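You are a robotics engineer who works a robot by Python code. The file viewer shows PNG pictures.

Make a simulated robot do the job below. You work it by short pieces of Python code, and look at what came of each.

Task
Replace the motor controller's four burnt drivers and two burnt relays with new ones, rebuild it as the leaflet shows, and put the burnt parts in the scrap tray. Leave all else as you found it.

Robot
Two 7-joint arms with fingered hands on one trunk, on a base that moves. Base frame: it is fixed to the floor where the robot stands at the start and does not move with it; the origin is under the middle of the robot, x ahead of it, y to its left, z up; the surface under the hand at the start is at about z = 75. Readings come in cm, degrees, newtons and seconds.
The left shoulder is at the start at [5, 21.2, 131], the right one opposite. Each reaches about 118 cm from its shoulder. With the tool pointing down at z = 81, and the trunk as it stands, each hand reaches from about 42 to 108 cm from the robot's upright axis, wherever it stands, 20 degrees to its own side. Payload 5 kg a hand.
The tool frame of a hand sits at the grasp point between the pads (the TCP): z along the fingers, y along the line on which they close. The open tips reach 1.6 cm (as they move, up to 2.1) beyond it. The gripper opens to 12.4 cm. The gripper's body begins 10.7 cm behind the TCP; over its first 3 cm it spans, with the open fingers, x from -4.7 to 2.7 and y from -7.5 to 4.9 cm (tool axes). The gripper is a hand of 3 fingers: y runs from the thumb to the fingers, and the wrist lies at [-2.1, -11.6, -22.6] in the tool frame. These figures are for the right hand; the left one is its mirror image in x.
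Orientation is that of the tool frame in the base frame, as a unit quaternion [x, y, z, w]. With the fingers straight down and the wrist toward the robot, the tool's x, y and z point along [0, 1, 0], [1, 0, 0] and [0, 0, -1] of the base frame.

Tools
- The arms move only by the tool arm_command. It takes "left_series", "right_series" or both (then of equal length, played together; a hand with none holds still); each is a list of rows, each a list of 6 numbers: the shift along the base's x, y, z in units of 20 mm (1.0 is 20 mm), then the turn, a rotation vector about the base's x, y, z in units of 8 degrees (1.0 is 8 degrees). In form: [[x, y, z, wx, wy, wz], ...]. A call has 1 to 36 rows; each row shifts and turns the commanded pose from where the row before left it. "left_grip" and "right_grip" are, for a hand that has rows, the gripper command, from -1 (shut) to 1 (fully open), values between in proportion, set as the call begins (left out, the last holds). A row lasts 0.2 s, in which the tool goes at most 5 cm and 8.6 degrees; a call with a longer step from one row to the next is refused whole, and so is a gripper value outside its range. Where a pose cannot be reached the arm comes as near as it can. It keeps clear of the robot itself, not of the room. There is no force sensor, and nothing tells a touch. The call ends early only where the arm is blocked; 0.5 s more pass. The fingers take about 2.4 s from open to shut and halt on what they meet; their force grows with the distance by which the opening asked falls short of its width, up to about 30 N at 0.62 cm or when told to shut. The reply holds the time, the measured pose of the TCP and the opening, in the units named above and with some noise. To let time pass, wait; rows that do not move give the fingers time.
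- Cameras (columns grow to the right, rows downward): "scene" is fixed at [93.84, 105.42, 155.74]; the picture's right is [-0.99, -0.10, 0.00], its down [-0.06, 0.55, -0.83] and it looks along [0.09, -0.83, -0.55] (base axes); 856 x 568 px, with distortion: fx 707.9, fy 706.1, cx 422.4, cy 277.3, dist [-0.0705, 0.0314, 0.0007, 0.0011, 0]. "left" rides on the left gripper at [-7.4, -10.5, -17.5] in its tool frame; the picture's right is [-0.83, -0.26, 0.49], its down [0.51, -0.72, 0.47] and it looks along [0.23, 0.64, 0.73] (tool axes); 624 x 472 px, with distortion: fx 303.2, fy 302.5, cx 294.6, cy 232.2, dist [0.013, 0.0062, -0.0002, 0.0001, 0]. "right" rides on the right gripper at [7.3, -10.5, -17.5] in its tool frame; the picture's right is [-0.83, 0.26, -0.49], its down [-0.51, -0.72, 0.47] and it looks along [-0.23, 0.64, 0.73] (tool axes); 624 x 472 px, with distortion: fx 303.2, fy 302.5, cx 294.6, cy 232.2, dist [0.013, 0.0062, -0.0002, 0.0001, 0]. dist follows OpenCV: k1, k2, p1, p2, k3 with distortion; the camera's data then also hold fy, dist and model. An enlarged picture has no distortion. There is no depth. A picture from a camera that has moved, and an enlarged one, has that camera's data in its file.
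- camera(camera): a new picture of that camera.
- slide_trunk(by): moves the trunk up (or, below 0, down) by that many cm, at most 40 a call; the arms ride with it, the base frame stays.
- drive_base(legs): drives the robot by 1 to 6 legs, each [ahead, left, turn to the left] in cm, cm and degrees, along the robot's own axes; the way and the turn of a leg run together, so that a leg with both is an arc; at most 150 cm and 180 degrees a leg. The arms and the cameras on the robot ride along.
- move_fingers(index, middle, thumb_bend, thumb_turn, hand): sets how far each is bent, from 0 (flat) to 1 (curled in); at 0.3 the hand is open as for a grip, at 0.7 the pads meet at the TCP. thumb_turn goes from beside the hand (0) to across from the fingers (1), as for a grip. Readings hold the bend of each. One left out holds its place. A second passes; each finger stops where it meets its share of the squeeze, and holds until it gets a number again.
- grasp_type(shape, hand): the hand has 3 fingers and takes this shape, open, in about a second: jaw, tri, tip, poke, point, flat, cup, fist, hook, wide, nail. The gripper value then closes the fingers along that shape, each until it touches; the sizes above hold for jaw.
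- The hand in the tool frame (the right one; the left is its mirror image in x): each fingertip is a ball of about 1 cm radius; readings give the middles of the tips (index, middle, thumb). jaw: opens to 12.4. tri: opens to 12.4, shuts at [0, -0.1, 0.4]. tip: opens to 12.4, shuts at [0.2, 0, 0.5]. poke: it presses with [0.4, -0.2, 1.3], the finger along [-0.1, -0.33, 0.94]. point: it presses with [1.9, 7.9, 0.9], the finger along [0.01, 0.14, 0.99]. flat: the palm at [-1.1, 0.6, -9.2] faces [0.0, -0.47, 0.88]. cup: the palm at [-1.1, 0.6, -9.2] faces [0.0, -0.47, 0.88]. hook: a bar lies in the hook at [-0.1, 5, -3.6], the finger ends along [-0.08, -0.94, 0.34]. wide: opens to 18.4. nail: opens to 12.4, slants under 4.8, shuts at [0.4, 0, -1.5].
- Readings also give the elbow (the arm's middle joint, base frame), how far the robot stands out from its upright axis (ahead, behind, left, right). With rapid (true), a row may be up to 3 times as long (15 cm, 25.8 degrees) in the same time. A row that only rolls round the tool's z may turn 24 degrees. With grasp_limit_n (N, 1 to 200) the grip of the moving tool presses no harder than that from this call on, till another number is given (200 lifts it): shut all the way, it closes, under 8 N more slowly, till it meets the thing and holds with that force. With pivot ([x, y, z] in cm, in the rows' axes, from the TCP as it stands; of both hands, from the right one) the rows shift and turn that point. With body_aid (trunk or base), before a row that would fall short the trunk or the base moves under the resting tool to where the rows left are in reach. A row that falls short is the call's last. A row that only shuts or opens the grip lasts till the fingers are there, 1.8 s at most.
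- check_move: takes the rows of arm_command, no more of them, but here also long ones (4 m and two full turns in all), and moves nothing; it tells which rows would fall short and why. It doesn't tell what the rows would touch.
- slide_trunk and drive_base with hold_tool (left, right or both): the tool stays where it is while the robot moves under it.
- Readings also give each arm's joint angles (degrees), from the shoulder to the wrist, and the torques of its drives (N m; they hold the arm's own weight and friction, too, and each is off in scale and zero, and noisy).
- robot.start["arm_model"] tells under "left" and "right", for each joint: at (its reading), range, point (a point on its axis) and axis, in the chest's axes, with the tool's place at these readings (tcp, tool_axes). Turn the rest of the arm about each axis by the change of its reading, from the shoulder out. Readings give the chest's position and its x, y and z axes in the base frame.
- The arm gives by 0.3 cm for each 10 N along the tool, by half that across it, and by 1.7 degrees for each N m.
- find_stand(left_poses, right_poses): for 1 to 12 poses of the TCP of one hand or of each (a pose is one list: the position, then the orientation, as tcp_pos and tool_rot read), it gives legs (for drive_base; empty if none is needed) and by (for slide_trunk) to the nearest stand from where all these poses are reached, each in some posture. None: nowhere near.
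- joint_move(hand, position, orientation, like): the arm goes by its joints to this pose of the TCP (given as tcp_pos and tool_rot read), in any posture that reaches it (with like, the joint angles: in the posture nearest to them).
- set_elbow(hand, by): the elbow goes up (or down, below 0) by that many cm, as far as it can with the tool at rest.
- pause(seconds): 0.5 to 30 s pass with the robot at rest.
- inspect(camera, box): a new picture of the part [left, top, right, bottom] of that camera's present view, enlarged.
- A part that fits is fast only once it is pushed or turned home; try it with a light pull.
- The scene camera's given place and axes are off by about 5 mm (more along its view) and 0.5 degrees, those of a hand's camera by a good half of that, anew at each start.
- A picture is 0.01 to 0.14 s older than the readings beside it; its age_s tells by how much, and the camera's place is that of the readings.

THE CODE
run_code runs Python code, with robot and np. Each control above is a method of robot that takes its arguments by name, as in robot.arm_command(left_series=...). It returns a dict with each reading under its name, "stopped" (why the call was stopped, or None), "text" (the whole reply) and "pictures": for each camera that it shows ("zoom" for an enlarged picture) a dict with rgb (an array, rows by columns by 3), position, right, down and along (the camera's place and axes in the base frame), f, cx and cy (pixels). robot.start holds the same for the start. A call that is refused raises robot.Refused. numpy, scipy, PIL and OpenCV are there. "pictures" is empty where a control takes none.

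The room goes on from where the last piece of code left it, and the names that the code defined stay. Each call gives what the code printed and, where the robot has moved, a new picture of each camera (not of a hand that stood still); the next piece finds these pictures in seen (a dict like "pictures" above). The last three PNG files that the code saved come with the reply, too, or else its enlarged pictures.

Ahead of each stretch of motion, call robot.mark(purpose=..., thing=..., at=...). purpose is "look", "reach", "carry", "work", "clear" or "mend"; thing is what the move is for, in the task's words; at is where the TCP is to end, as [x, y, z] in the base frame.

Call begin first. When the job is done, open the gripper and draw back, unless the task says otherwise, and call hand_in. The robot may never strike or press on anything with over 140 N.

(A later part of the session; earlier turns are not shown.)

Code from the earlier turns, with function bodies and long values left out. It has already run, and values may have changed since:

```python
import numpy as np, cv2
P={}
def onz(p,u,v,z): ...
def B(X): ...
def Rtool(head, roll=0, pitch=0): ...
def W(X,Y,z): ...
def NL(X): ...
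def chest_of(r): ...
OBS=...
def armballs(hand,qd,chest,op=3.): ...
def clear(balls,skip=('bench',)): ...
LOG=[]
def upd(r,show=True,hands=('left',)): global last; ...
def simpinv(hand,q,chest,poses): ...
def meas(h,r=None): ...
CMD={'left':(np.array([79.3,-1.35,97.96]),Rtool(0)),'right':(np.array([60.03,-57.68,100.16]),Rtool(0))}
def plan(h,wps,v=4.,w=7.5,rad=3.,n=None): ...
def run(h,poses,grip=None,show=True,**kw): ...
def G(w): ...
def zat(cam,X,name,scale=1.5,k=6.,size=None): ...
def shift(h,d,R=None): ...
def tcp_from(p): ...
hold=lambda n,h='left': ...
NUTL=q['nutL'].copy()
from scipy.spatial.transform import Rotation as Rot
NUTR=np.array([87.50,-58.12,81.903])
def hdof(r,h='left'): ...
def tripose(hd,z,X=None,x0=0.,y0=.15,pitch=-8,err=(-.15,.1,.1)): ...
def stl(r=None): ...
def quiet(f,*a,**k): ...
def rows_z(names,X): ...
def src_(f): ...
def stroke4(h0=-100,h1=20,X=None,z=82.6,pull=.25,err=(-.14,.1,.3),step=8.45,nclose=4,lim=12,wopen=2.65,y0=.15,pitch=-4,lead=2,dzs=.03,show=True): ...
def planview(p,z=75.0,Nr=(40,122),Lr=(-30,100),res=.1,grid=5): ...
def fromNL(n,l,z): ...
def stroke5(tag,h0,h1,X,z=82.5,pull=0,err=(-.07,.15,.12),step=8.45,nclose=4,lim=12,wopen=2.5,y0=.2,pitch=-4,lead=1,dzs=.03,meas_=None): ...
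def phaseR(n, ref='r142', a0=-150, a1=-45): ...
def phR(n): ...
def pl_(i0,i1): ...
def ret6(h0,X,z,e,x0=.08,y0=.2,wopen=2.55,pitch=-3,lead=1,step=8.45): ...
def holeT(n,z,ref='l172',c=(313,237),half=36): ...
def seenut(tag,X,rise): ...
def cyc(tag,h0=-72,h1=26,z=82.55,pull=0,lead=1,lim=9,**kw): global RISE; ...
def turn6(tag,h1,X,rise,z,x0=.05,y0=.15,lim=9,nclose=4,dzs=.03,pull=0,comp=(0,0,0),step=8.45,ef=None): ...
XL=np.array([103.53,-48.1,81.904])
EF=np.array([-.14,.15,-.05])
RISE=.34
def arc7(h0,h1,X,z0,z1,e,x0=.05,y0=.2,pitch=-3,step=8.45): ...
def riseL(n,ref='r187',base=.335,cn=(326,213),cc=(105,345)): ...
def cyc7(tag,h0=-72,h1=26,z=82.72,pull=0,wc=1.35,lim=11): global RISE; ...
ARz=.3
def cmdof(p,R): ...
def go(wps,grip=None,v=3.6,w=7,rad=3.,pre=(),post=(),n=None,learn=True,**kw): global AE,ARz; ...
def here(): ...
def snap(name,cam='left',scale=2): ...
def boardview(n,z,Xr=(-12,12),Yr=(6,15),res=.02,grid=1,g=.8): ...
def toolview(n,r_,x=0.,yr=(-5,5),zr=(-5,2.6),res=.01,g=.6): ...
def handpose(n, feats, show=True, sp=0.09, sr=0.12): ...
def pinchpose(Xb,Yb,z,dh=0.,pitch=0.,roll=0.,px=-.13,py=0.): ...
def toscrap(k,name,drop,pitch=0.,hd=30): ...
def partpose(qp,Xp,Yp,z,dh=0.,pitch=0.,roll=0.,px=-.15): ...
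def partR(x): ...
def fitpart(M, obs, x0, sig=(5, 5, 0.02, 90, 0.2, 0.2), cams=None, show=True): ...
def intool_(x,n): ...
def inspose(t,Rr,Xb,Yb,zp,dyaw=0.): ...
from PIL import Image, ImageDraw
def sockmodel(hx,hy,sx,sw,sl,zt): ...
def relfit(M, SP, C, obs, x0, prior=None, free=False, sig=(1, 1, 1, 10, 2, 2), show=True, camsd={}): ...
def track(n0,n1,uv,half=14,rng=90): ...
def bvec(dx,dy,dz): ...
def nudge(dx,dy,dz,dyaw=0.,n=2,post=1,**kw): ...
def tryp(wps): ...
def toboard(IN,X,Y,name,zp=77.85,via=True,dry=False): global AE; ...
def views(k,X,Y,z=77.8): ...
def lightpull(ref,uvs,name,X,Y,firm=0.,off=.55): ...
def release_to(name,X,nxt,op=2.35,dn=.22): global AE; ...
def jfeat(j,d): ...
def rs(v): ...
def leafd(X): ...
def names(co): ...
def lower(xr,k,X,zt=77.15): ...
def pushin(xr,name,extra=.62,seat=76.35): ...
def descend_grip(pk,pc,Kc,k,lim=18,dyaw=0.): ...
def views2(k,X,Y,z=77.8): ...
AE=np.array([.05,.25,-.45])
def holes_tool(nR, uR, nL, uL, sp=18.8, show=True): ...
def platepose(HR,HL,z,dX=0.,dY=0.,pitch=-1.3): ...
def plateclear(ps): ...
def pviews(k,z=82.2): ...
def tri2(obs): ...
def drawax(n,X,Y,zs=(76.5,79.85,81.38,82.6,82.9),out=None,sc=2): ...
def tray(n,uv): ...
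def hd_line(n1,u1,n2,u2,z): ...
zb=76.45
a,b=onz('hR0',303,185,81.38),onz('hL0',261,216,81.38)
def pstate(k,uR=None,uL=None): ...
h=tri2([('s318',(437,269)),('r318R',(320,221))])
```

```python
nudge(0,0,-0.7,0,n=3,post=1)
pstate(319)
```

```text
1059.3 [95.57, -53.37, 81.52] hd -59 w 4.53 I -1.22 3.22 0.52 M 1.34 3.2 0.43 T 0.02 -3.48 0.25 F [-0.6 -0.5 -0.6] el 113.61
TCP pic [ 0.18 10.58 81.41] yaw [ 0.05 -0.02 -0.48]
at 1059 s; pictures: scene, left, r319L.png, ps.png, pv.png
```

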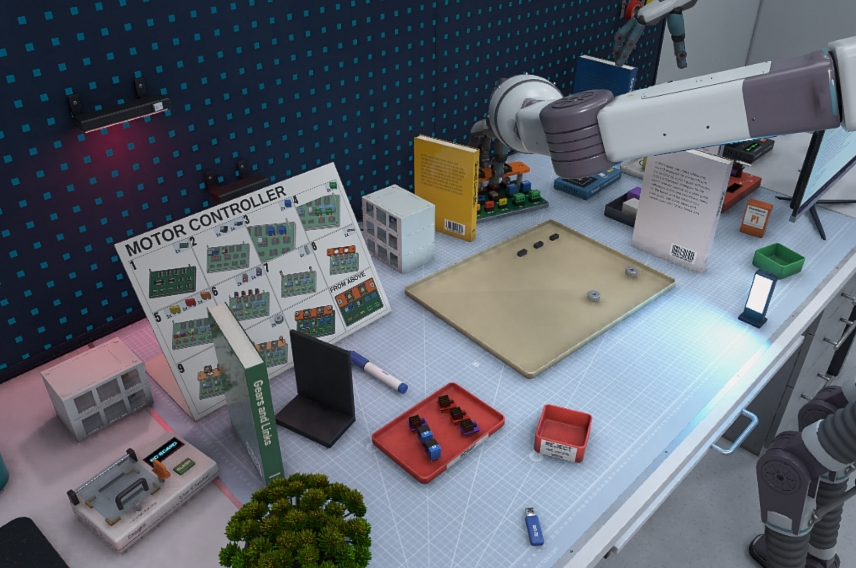

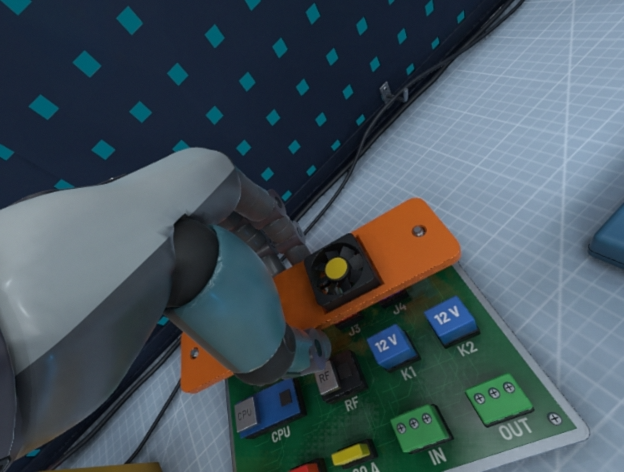

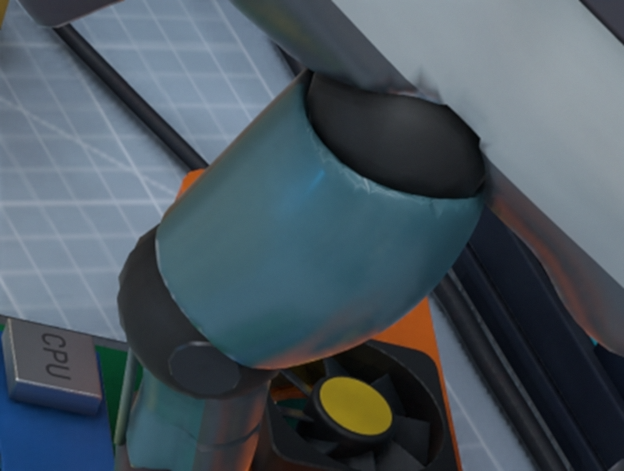

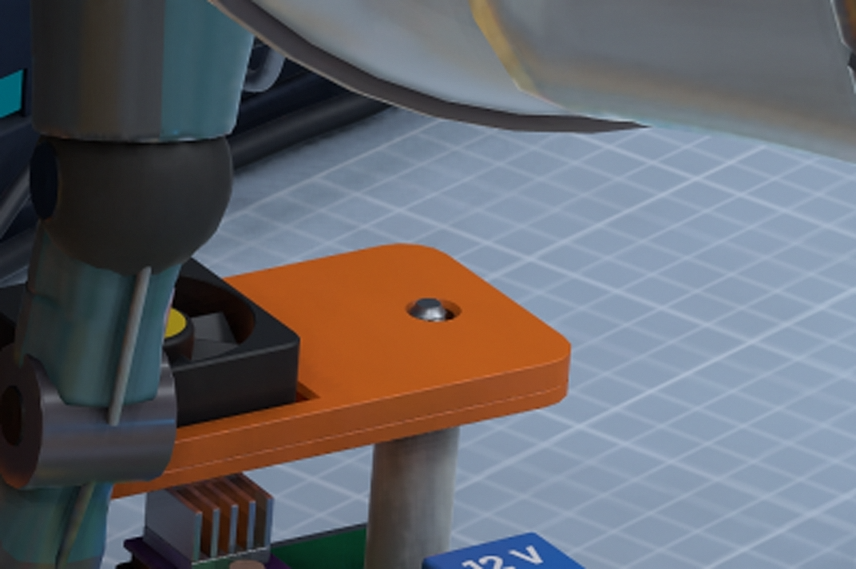

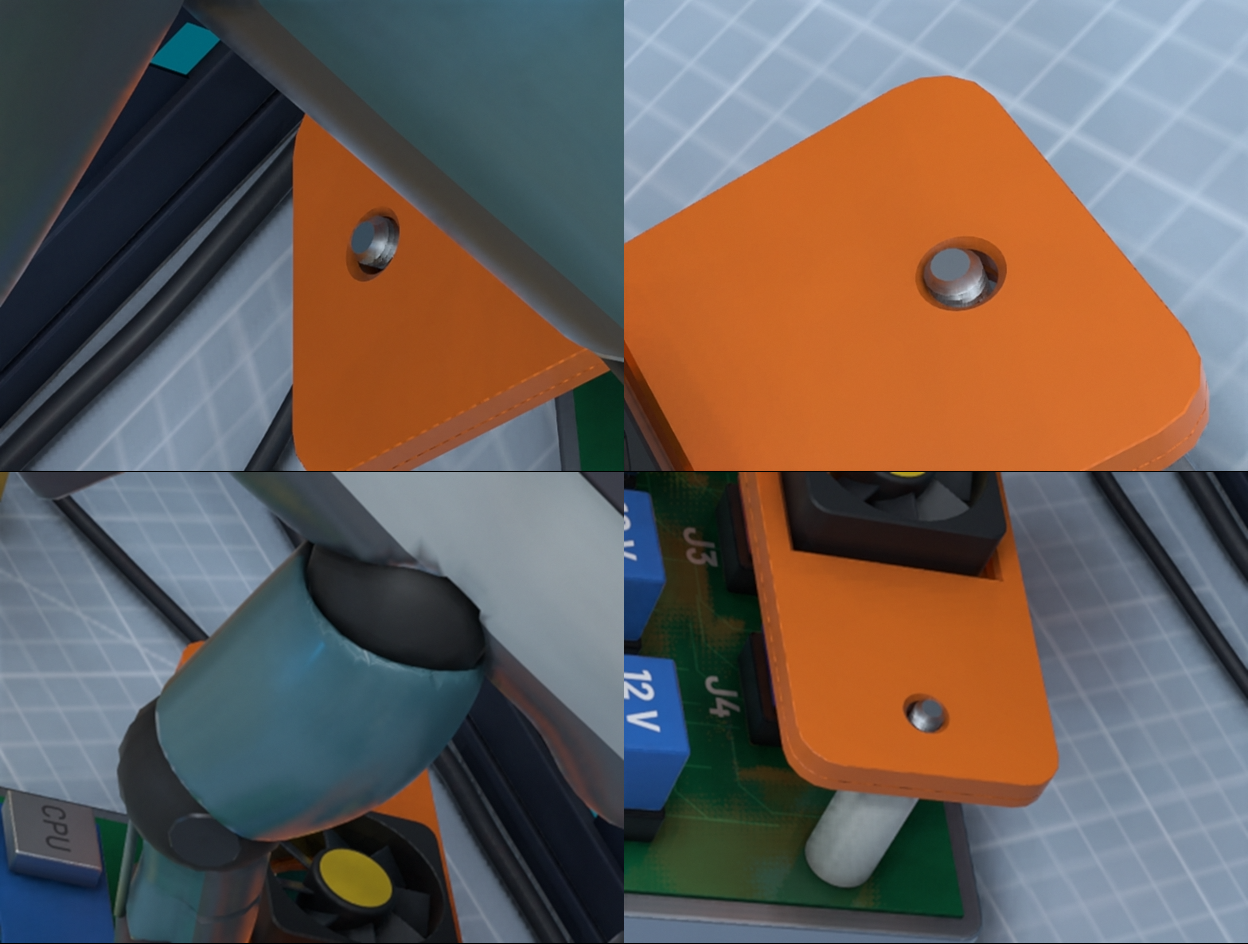

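```python
nudge(-0.03,0,-0.92,0,n=3,post=1)
pstate(320)
h=None
print(B(onz('s320',428,302,81.38)))
```

```text
1060.3 [95.49, -53.31, 80.66] hd -59 w 4.53 I -1.22 3.22 0.52 M 1.34 3.2 0.43 T 0.02 -3.48 0.25 F [-0.2 -0.   2.6] el 113.37
TCP pic [ 0.09 10.55 80.65] yaw [-0.04 -0.06 -0.48]
[ 9.44  10.567 81.38 ]
at 1060 s; pictures: scene, left, r320L.png, ps.png, pv.png
```

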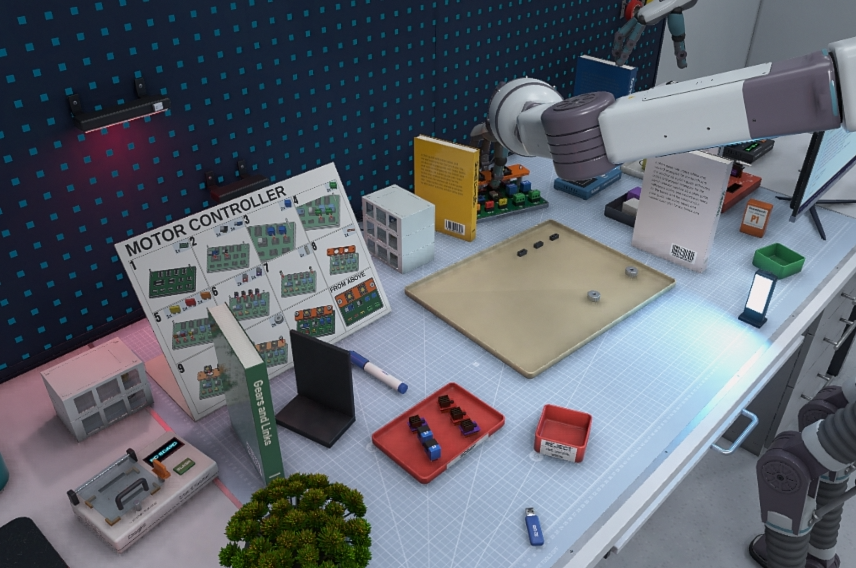

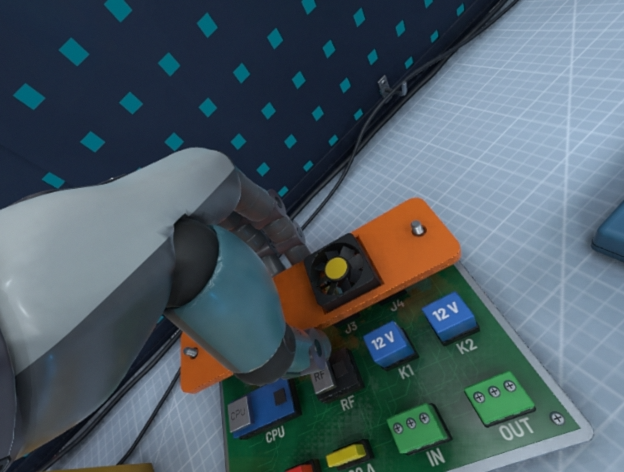

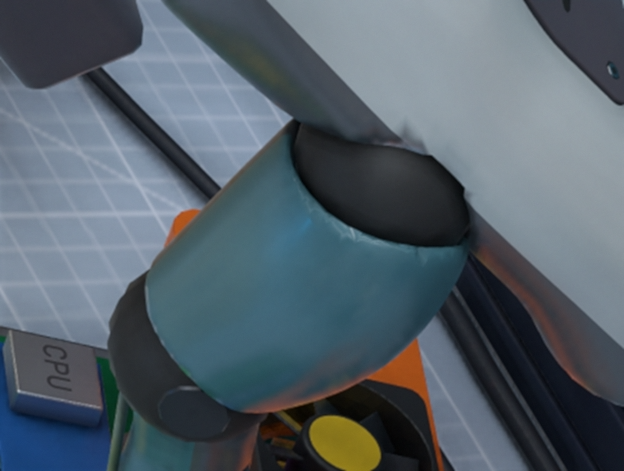

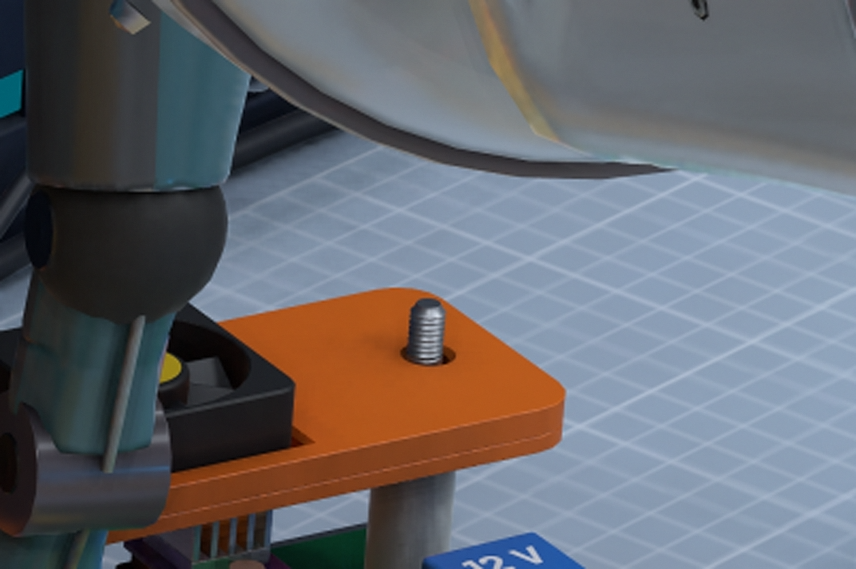

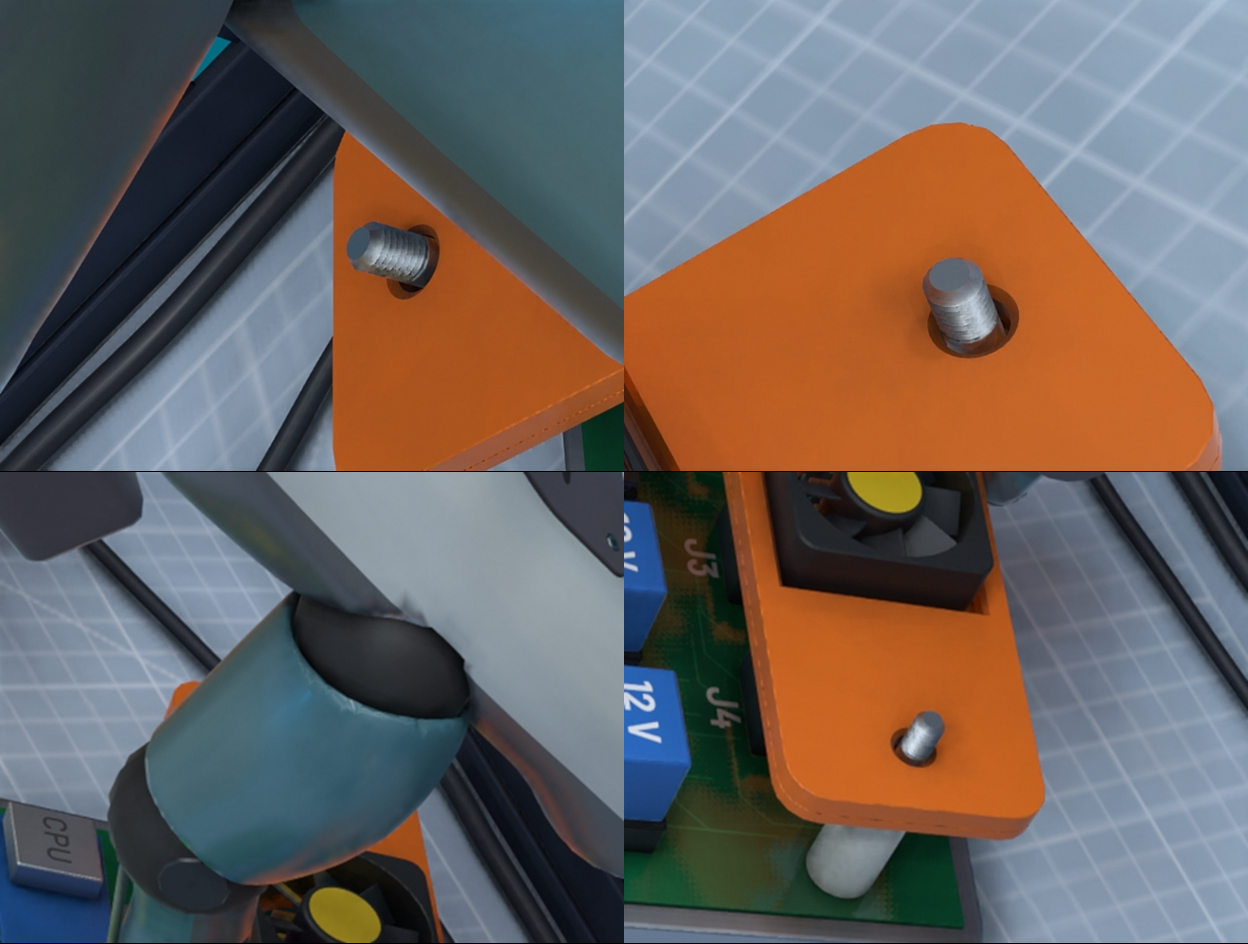

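```python
print('XL',XL,'EF',EF,'RISE',RISE,'NUTR',NUTR,'NUTL',NUTL,B(NUTR),B(NUTL),'AE',AE,ARz)
zat('scene',np.array([64.65,-20.0,76.3]),'sN1',1.,20); zat('scene',np.array([73.05,-10.10,76.3]),'sN2',1.,20)
```

```text
XL [103.645 -48.139  81.904] EF [-0.14  0.15 -0.05] RISE 0.3644141105813596 NUTR [ 87.625 -58.031  81.903] NUTL [103.702 -48.277  81.904] [ 9.406 10.494 81.903] [-9.398 10.511 81.904] AE [ 0.116  0.353 -0.363] 0.1268739588483079
at 1060 s; pictures: sN1.png, sN2.png
```

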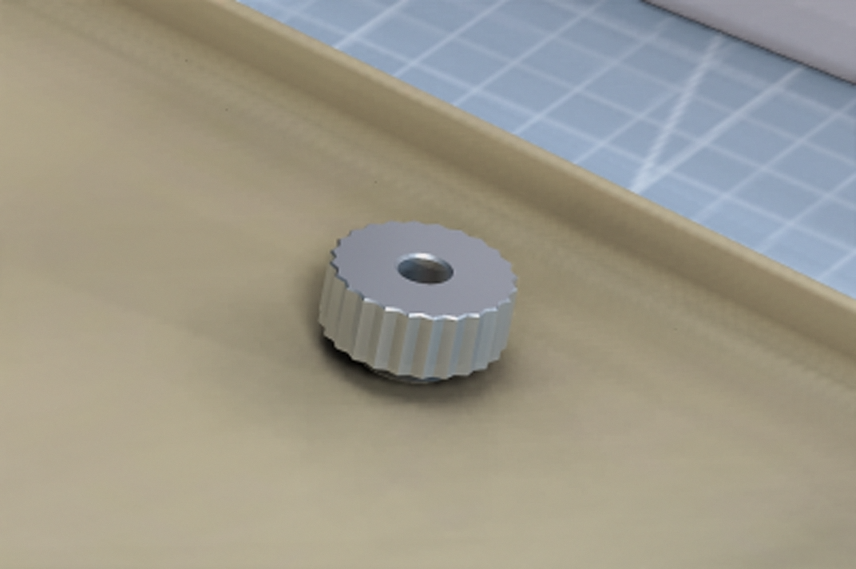

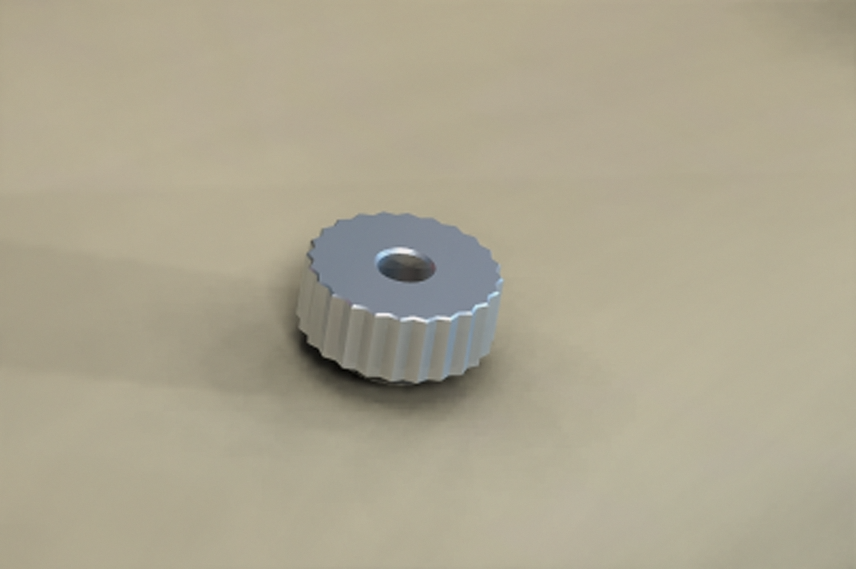

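```python
N1s=onz('sN1',425,268,76.66); N2s=onz('sN2',405,264,76.66); print(N1s,N2s,NL(N1s),NL(N2s))
print(len(LOG),type(LOG[0]))
def desc(i):
    r=LOG[i]; r=r if isinstance(r,dict) else r[-1]
    p,R=meas('left',r); pit=np.degrees(np.arcsin(-R[2,1])) 
    return (i,r['t'],np.round(p,2).tolist(),'hd %.0f'%hdof(r),'pit %.1f'%pit,r['left_grip_width'],r['left_shape'],r['left_fingertips'],r['left_elbow'][2])
for i,r in enumerate(LOG):
    r=r if isinstance(r,dict) else r[-1]
    p=np.array(r['left_tcp_pos'])
    if min(np.linalg.norm(p[:2]-N1s[:2]),np.linalg.norm(p[:2]-N2s[:2]))<1.5 and p[2]<80: print(*desc(i))
```

```text
[ 64.766 -19.785  76.66 ] [ 73.336 -10.092  76.66 ] [62.231 26.709 76.66 ] [62.516 39.644 76.66 ]
568 <class 'dict'>
362 567.2 [64.33, -19.63, 78.16] hd -62 pit -3.0 1.82 tri [[-1.22, 1.78, 0.39], [1.23, 1.67, 0.45], [0.06, -1.7, 0.29]] 118.79
363 567.8 [64.47, -19.8, 77.14] hd -62 pit -3.0 1.82 tri [[-1.22, 1.78, 0.39], [1.23, 1.67, 0.45], [0.06, -1.7, 0.29]] 118.23
364 568.3 [64.56, -19.82, 77.18] hd -62 pit -3.0 1.82 tri [[-1.22, 1.78, 0.39], [1.23, 1.67, 0.45], [0.06, -1.7, 0.29]] 118.23
365 569.4 [64.57, -19.83, 77.21] hd -62 pit -3.0 2.89 tri [[-1.2, 2.43, 0.55], [1.25, 2.29, 0.54], [-0.01, -2.33, 0.3]] 118.6
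436 822.8 [73.07, -9.88, 77.67] hd -45 pit -3.1 1.58 tri [[-1.26, 1.88, 0.53], [1.19, 1.62, 0.41], [0.25, -2.02, 0.4]] 123.07
437 823.7 [73.21, -10.02, 77.08] hd -45 pit -3.1 1.37 tri [[-1.26, 1.88, 0.53], [1.36, 1.51, 0.37], [0.46, -1.78, 0.28]] 123.04
438 825.5 [73.2, -9.93, 77.29] hd -45 pit -3.1 3.25 tri [[-1.21, 2.55, 0.43], [1.29, 2.61, 0.37], [0.02, -2.63, 0.29]] 123.21
at 1060 s; pictures: none, as the robot has not moved
```

```python
def nutpose(X,hd,z,x0=.05,y0=.2,pitch=-3): return tripose(hd,z,np.array(X,float),x0,y0,pitch,(0,0,0))
p0,R0=here()
hov=nutpose(N1s,-40,80.3)
up=(p0+[0,0,6.5],R0)
C0=CMD['left']; CMD['left']=cmdof(*up)
ps=plan('left',[cmdof(fromNL(84,30,87),Rtool(-52,0,-2)),cmdof(hov[0]+[0,0,4],hov[1]),cmdof(*hov)],v=3.6,w=7,rad=3.); CMD['left']=C0
c=chest_of(last); qs=simpinv('left',np.array(last['left_joint angles']),c,[cmdof(*up)]+ps); print(len(ps),min(clear(armballs('left',qq,c,3.))[0][0] for qq in qs),np.round(qs[-1]))
robot.mark(purpose='clear',thing='fan plate',at=list(np.round(up[0],1)))
r=quiet(run,'left',hold(4)+[shift('left',[0,0,d]) for d in(.6,1.8,3.8,6.5)],grip=G(6.4),grasp_limit_n=11,show=False); stl()
zat('scene',W(4,10.5,80.5),'s321',1.,10); zat('right',W(0,10.5,80.5),'r321',2.,4)
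```

```text
16 1.1 [ 64.  55. -88. 136.   6. -82.  89.]
1063.4 [95.57, -53.28, 87.01] hd -59 w 6.42 I -1.18 4.18 0.54 M 1.16 4.24 0.47 T -0.01 -4.31 0.41 F [-0.  -0.3 -0.3] el 116.24
at 1063 s; pictures: scene, left, s321.png, r321.png
```

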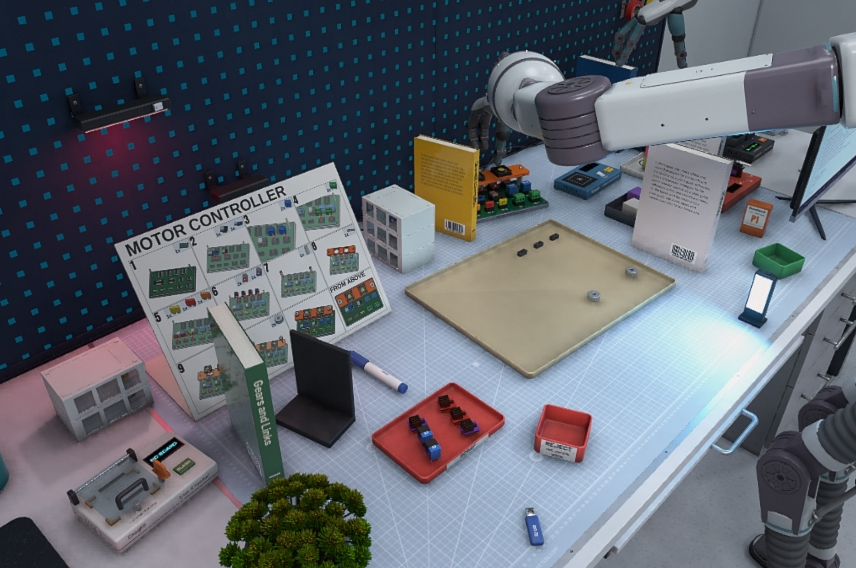

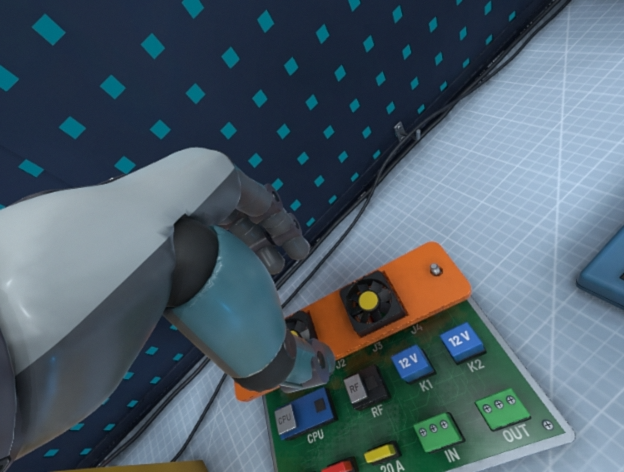

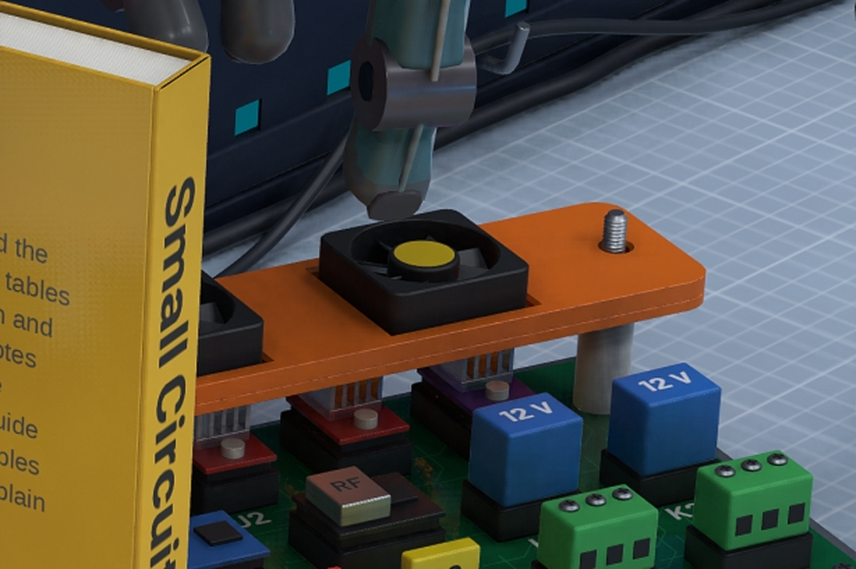

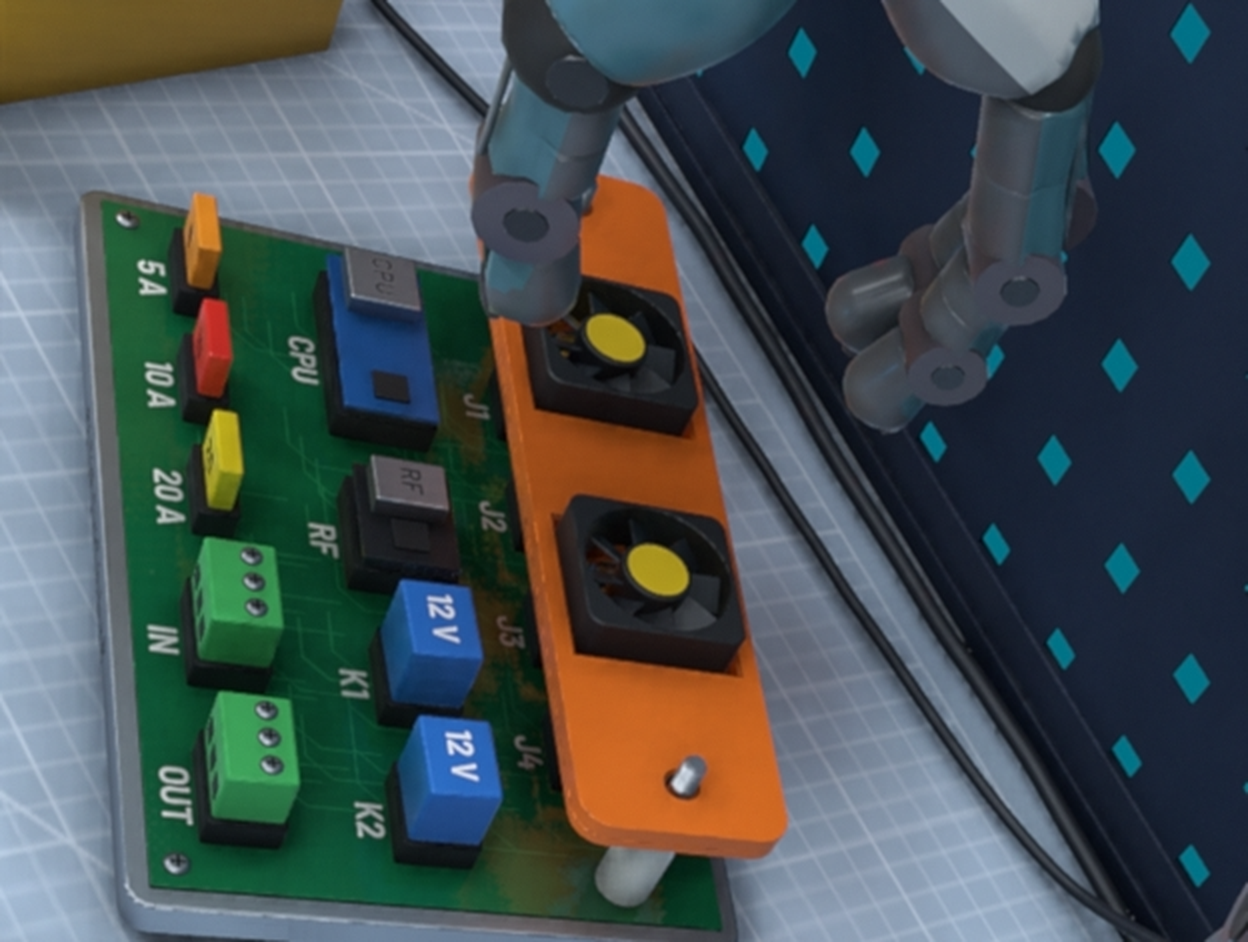

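```python
for hd in(-40,-50,-60):
    hov=nutpose(N1s,hd,80.0)
    go([(fromNL(84,30,87),Rtool(-55,0,-2)),(hov[0]+[0,0,4],hov[1]),hov],dry=True)
print([ (j['range']) for j in robot.start['arm_model']['left']['joints']] if 'joints' in robot.start['arm_model']['left'] else robot.start['arm_model']['left'])
print(OBS)
# old arm error at the tray
print(AE)
```

```text
rows 16 clear (np.float64(1.1), 'wbook') row 14 q [ 63.  55. -88. 135.   5. -82.  89.]
rows 16 clear (np.float64(3.5), 'wbook') row 13 q [ 64.  58. -88. 135.   7. -72.  81.]
rows 16 clear (np.float64(5.7), 'wbook') row 12 q [ 65.  60. -88. 135.  10. -63.  72.]
{'at': [68.83, 15.97, -46.17, 96.35, 19.63, -93.05, 46.12], 'range': [[-66.0, 170.0], [-23.0, 147.0], [-147.0, 147.0], [2.0, 144.0], [-164.0, 164.0], [-115.0, 115.0], [-172.0, 172.0]], 'point': [[2.0, 12.79, 0.0], [2.0, 21.17, 0.0], [14.87, 25.12, -4.98], [46.45, 31.84, -14.55], [54.53, 22.38, -6.96], [64.55, 0.77, 11.33], [69.15, 0.77, 8.32]], 'axis': [[0.0, -1.0, 0.0], [0.3612, 0.0, 0.9325], [-0.8965, -0.2751, 0.3473], [-0.0829, -0.6658, -0.7415], [-0.3334, 0.7198, -0.6089], [-0.3936, -0.6932, -0.6038], [-0.8377, 0.0, 0.5461]], 'slides': [False, False, False, False, False, False, False], 'tcp': [83.11, -1.37, -5.94], 'tool_axes': [[0.0, 1.0, 0.0], [0.9403, 0.0, 0.3404], [0.3404, 0.0, -0.9403]]}
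{'monitor': ((42.5, 49), (-58, -5), 115.5), 'wbook': ((52.5, 69.7), (12, 16), 99.7), 'wbook2': ((61, 81), (-13, -6.5), 99), 'blue': ((99, 117), (-30, -24), 99), 'wall': ((118.5, 130), (-100, 200), 200), 'lamp': ((33, 39), (22, 27), 87), 'drawers': ((95, 108), (49.5, 60.5), 87.5), 'gbook': ((65, 84), (108, 114), 99), 'bookend': ((69, 82), (92, 95), 89), 'bench': ((29, 120), (-100, 200), 75), 'ybook0': ((94.4, 98.2), (38.38625, 41.641749999999995), 96.5), 'ybook1': ((98.2, 102.0), (39.25075, 42.506249999999994), 96.5), 'ybook2': ((102.0, 105.8), (40.115249999999996, 43.370749999999994), 96.5), 'ybook3': ((105.80000000000001, 109.60000000000001), (40.97975, 44.23525), 96.5), 'leaf0': ((86.2, 103), (70, 113), 77.21538461538462), 'leaf1': ((87.3576923076923, 103), (70, 113), 79.23076923076923), 'leaf2': ((88.51538461538462, 103), (70, 113), 81.24615384615385), 'leaf3': ((89.67307692307692, 103), (70, 113), 83.26153846153846), 'leaf4': ((90.83076923076923, 103), (70, 113), 85.27692307692308), 'leaf5': ((91.98846153846154, 103), (70, 113), 87.2923076923077), 'leaf6': ((93.14615384615385, 103), (70, 113), 89.3076923076923), 'leaf7': ((94.30384615384615, 103), (70, 113), 91.32307692307693), 'leaf8': ((95.46153846153847, 103), (70, 113), 93.33846153846154), 'leaf9': ((96.61923076923077, 103), (70, 113), 95.35384615384615), 'leaf10': ((97.77692307692308, 103), (70, 113), 97.36923076923077), 'leaf11': ((98.93461538461538, 103), (70, 113), 99.38461538461539), 'leaf12': ((100.0923076923077, 103), (70, 113), 101.4)}
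[ 0.116  0.353 -0.363]
at 1063 s; pictures: none, as the robot has not moved
```

```python
AE_board=AE.copy()
hov=nutpose(N1s,-60,79.6)
robot.mark(purpose='reach',thing='thumb nut',at=list(np.round(nutpose(N1s,-60,77.3)[0],1)))
go([(fromNL(84,30,87),Rtool(-59,0,-2)),(hov[0]+[0,0,4],hov[1]),hov],grip=G(3.6),post=1)
zat('left',N1s,'l322',1.5,6); zat('scene',N1s+[0,0,1],'s322',1.,14)
```

```text
rows 17 clear (np.float64(5.7), 'wbook') row 13 q [ 64.  60. -87. 134.   9. -63.  72.]
   err [-0.    0.28 -0.25] [ 0.17 -0.09  0.4 ]
1067.1 [64.49, -19.69, 79.71] hd -60 w 3.7 I -1.18 2.67 0.47 M 1.29 2.81 0.56 T -0.09 -2.8 0.25 F [ 0.3 -0.5  0.2] el 111.82
at 1067 s; pictures: scene, left, l322.png, s322.png
```

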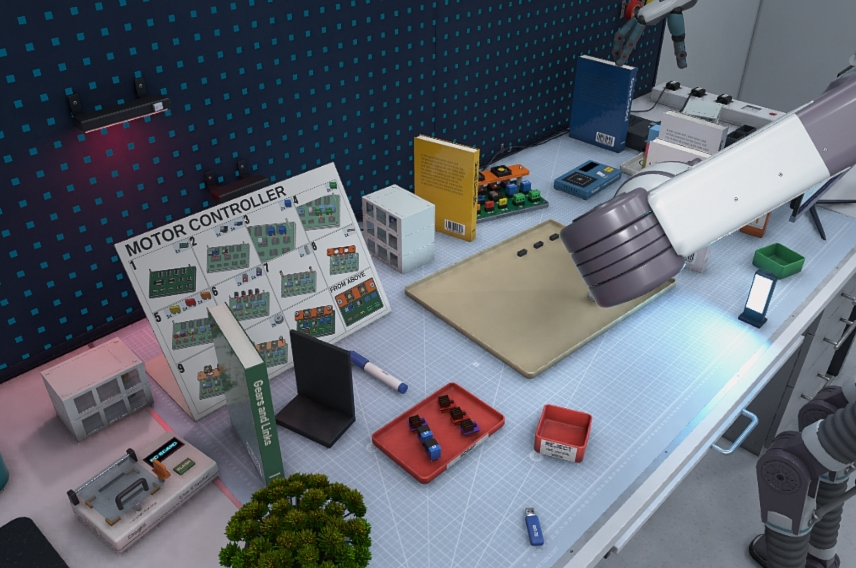

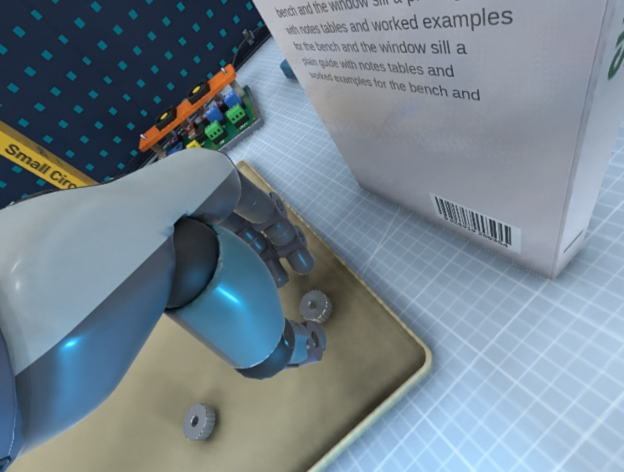

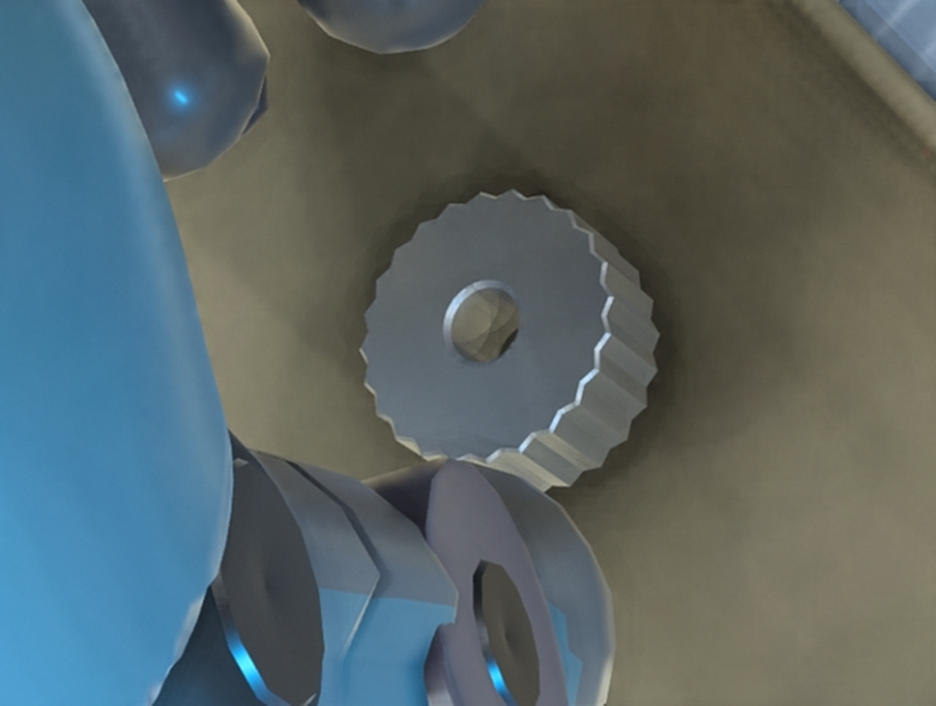

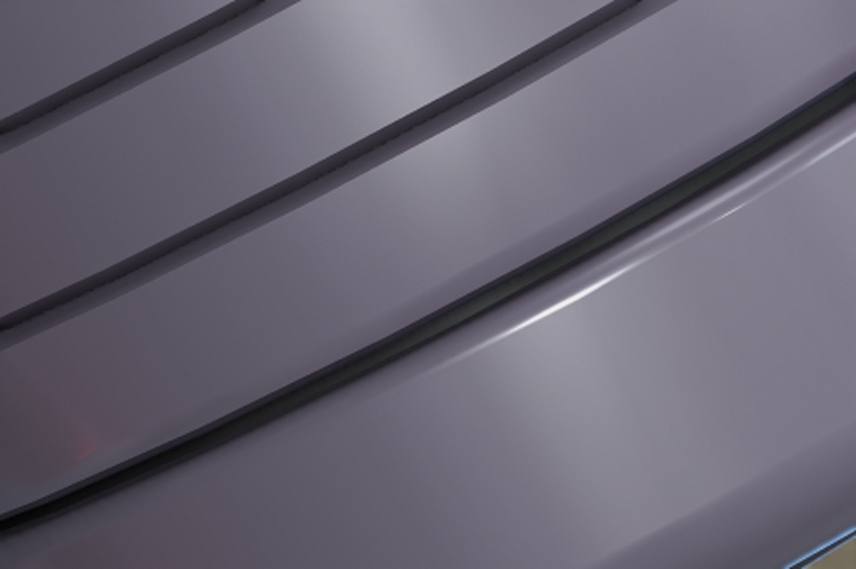

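```python
X=onz('l322',483.5,324,76.66); p,R=tcp_from('l322'); print(X,N1s,p,meas('left')[0],here()[0])
pt,Rt=nutpose(X,-60,77.3); print('move',pt-p)
zat('left',N2s,'l322b',1.,6)
```

```text
[ 64.651 -20.069  76.66 ] [ 64.766 -19.785  76.66 ] [ 64.413 -19.64   79.618] [ 64.49 -19.69  79.71] [ 64.525 -19.667  79.677]
move [ 0.08  -0.257 -2.318]
at 1067 s; pictures: l322b.png
```

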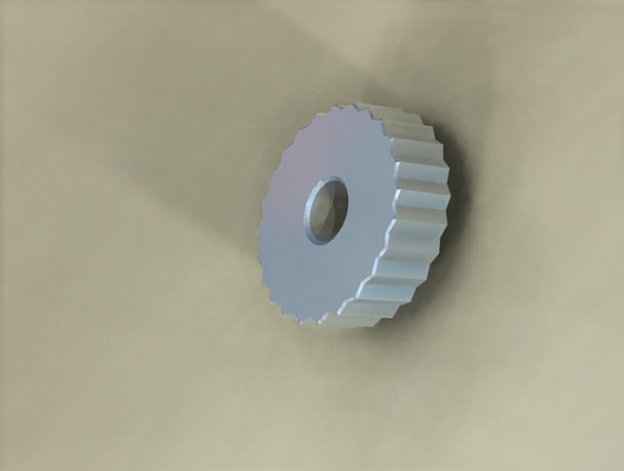

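```python
print(onz('l322b',326,210,76.66))
d=np.array([0.08,-0.24,-2.28])
r=quiet(run,'left',[shift('left',[d[0]*f,d[1]*f,d[2]*g]) for f,g in((.7,.35),(1,.7),(1,1),(1,1))],show=False); stl()
zat('left',X,'l323',1.,6)
r=quiet(run,'left',hold(6),grip=G(1.35),grasp_limit_n=11,show=False); stl()
zat('left',X,'l324',1.,6)
```

```text
[ 73.18  -10.411  76.66 ]
1068.0 [64.63, -19.96, 77.24] hd -60 w 3.7 I -1.18 2.67 0.47 M 1.29 2.81 0.56 T -0.09 -2.8 0.25 F [ 0.8 -1.4 -0.3] el 110.7
1070.2 [64.66, -19.95, 77.28] hd -60 w 1.89 I -1.24 1.87 0.49 M 1.29 1.74 0.48 T -0.07 -1.81 0.28 F [ 0.2 -1.   1.4] el 110.74
at 1070 s; pictures: scene, left, l323.png, l324.png
```

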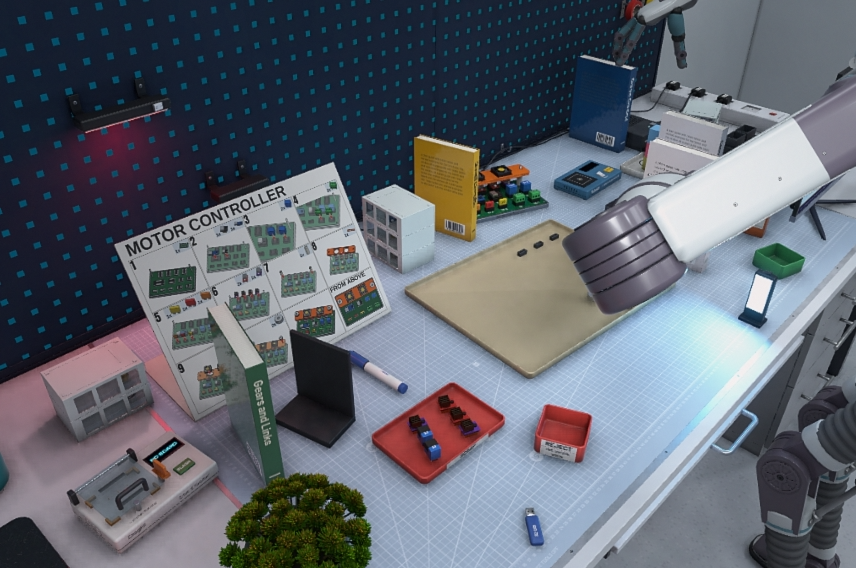

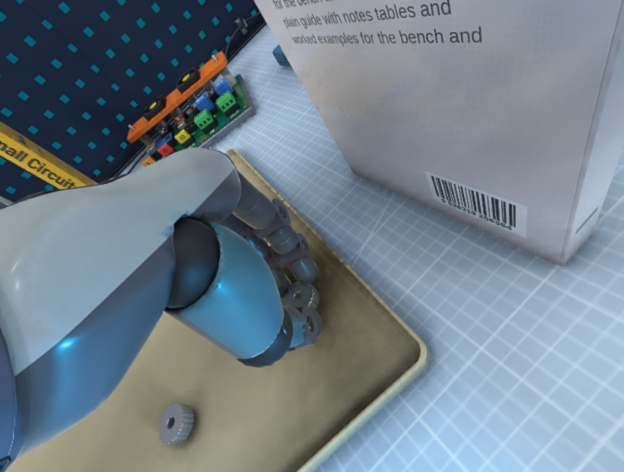

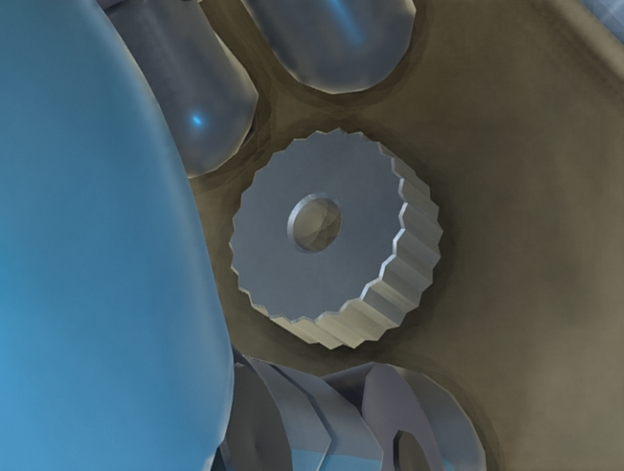

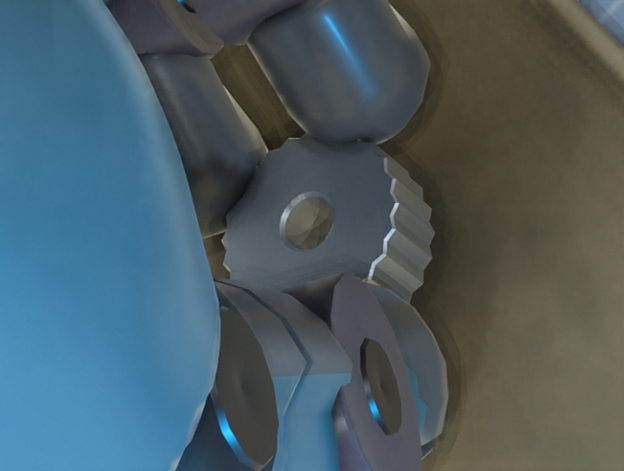

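```python
Xn=onz('l324',306,221,76.66); p,R=tcp_from('l324'); NT=R.T@(Xn-p); print('nut in tool',NT,p)
def nutpose2(X,hd,ztop,t=None,pitch=-3):
    t=NT if t is None else t; R=Rtool(hd,0,pitch); return np.array([X[0],X[1],ztop])-R@t,R
def simcheck(ps,q0=None):
    c=chest_of(last); qs=simpinv('left',np.array(last['left_joint angles']) if q0 is None else q0,c,ps); cl=[clear(armballs('left',qq,c,3.))[0] for qq in qs]
    return qs,cl
p0,R0=here()
hv=nutpose2(NUTR,20,83.6)
wps=[(p0+[0,0,4],R0),(fromNL(74,27,86),Rtool(-58,0,-3)),(fromNL(88,20,87.5),Rtool(-35,0,-3)),(hv[0]+[0,0,2.5],hv[1]),hv]
ps=go(wps,dry=True)
ps2=ps+[cmdof(*nutpose2(NUTR,h,82.3)) for h in np.arange(20,-101,-8)]
qs,cl=simcheck(ps2)
for i in range(0,len(qs),2): print(i,np.round(qs[i]),cl[i])
print(NL(NUTR),NL(NUTL))
```

```text
nut in tool [0.048 0.31  0.686] [ 64.536 -19.99   77.329]
rows 19 clear (np.float64(2.1), 'wbook') row 7 q [ 84.   1. -72.  49.  21. -97. 105.]
0 [ 64.  60. -87. 133.   8. -62.  72.] (np.float64(5.6), 'wbook')
2 [ 69.  60. -85. 133.  17. -63.  69.] (np.float64(4.9), 'wbook')
4 [ 74.  57. -83. 127.  25. -62.  65.] (np.float64(5.3), 'wbook')
6 [ 77.  50. -81. 120.  27. -69.  69.] (np.float64(2.6), 'wbook')
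8 [ 79.  41. -79. 111.  26. -76.  75.] (np.float64(4.3), 'wbook')
10 [ 80.  32. -77. 101.  25. -85.  83.] (np.float64(7.5), 'wbook')
12 [ 81.  24. -76.  90.  23. -92.  90.] (np.float64(6.5), 'wbook')
14 [ 82.  15. -74.  77.  22. -97.  97.] (np.float64(6.0), 'wbook')
16 [  84.    5.  -72.   59.   22. -100.  103.] (np.float64(6.4), 'wbook')
18 [ 84.   1. -72.  49.  21. -97. 105.] (np.float64(5.0), 'wbook')
20 [ 83.   3. -73.  54.  21. -93. 101.] (np.float64(4.5), 'wbook')
22 [ 83.   9. -75.  62.  22. -85.  91.] (np.float64(5.0), 'wbook')
24 [ 83.  14. -77.  68.  24. -76.  80.] (np.float64(6.4), 'wbook')
26 [ 83.  18. -78.  71.  29. -65.  66.] (np.float64(8.3), 'wbook')
28 [ 84.  21. -79.  72.  37. -54.  50.] (np.float64(8.7), 'wall')
30 [ 86.  23. -81.  69.  52. -45.  28.] (np.float64(9.0), 'wall')
32 [ 87.  23. -82.  64.  73. -40.  -2.] (np.float64(8.3), 'ybook0')
34 [ 86.  20. -78.  56.  91. -45. -34.] (np.float64(6.8), 'ybook0')
[104.38   12.264  81.903] [110.36   30.092  81.904]
at 1070 s; pictures: none, as the robot has not moved
```

```python
robot.mark(purpose='carry',thing='thumb nut to the right stud',at=list(np.round(nutpose2(NUTR,20,82.3)[0],1)))
AE=.5*AE+.5*AE_board
hv=nutpose2(NUTR,20,83.7)
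wps=[(CMD['left'][0]+AE+[0,0,4.5],R0),(fromNL(74,28,86),Rtool(-60,0,-3)),(fromNL(89,21,87.5),Rtool(-42,0,-3)),(hv[0]+[0,0,2.5],hv[1]),hv]
go(wps,pre=[shift('left',[0,0,.5]),shift('left',[0,0,1.5])],post=2)
def nviews(k,X,z=82.3,sc=True):
    Y=np.array([X[0],X[1],z]); zat('left',Y,'l%s'%k,1.,6); zat('right',Y-[0,0,.5],'r%s'%k,1.,14)
    ims=[P['l%s'%k],P['r%s'%k]]
    if sc: zat('scene',Y-[0,0,.5],'s%s'%k,1.,20)
    S=Image.new('RGB',(1248,472+(569 if sc else 0)))
    for i,m in enumerate(ims): S.paste(Image.fromarray(m['rgb']),(624*i,0))
    if sc: S.paste(Image.fromarray(P['s%s'%k]['rgb']),(0,472))
    for i in range(3): Image.new('RGB',(8,8)).save('_%d.png'%i) if False else None
    S.save('nv.png')
nviews(325,NUTR,82.8)
```

```text
rows 24 clear (np.float64(2.7), 'wbook') row 9 q [ 85.   1. -72.  49.  22. -97. 106.]
   err [-0.1   0.34 -0.47] [ 0.19  0.16 -0.07]
1075.5 [87.14, -58.18, 84.22] hd 20 w 1.82 I -1.21 1.78 0.4 M 1.17 1.8 0.41 T -0.07 -1.81 0.28 F [ 0.1  1.  -1.2] el 111.27
at 1076 s; pictures: scene, left, r325.png, s325.png, nv.png
```

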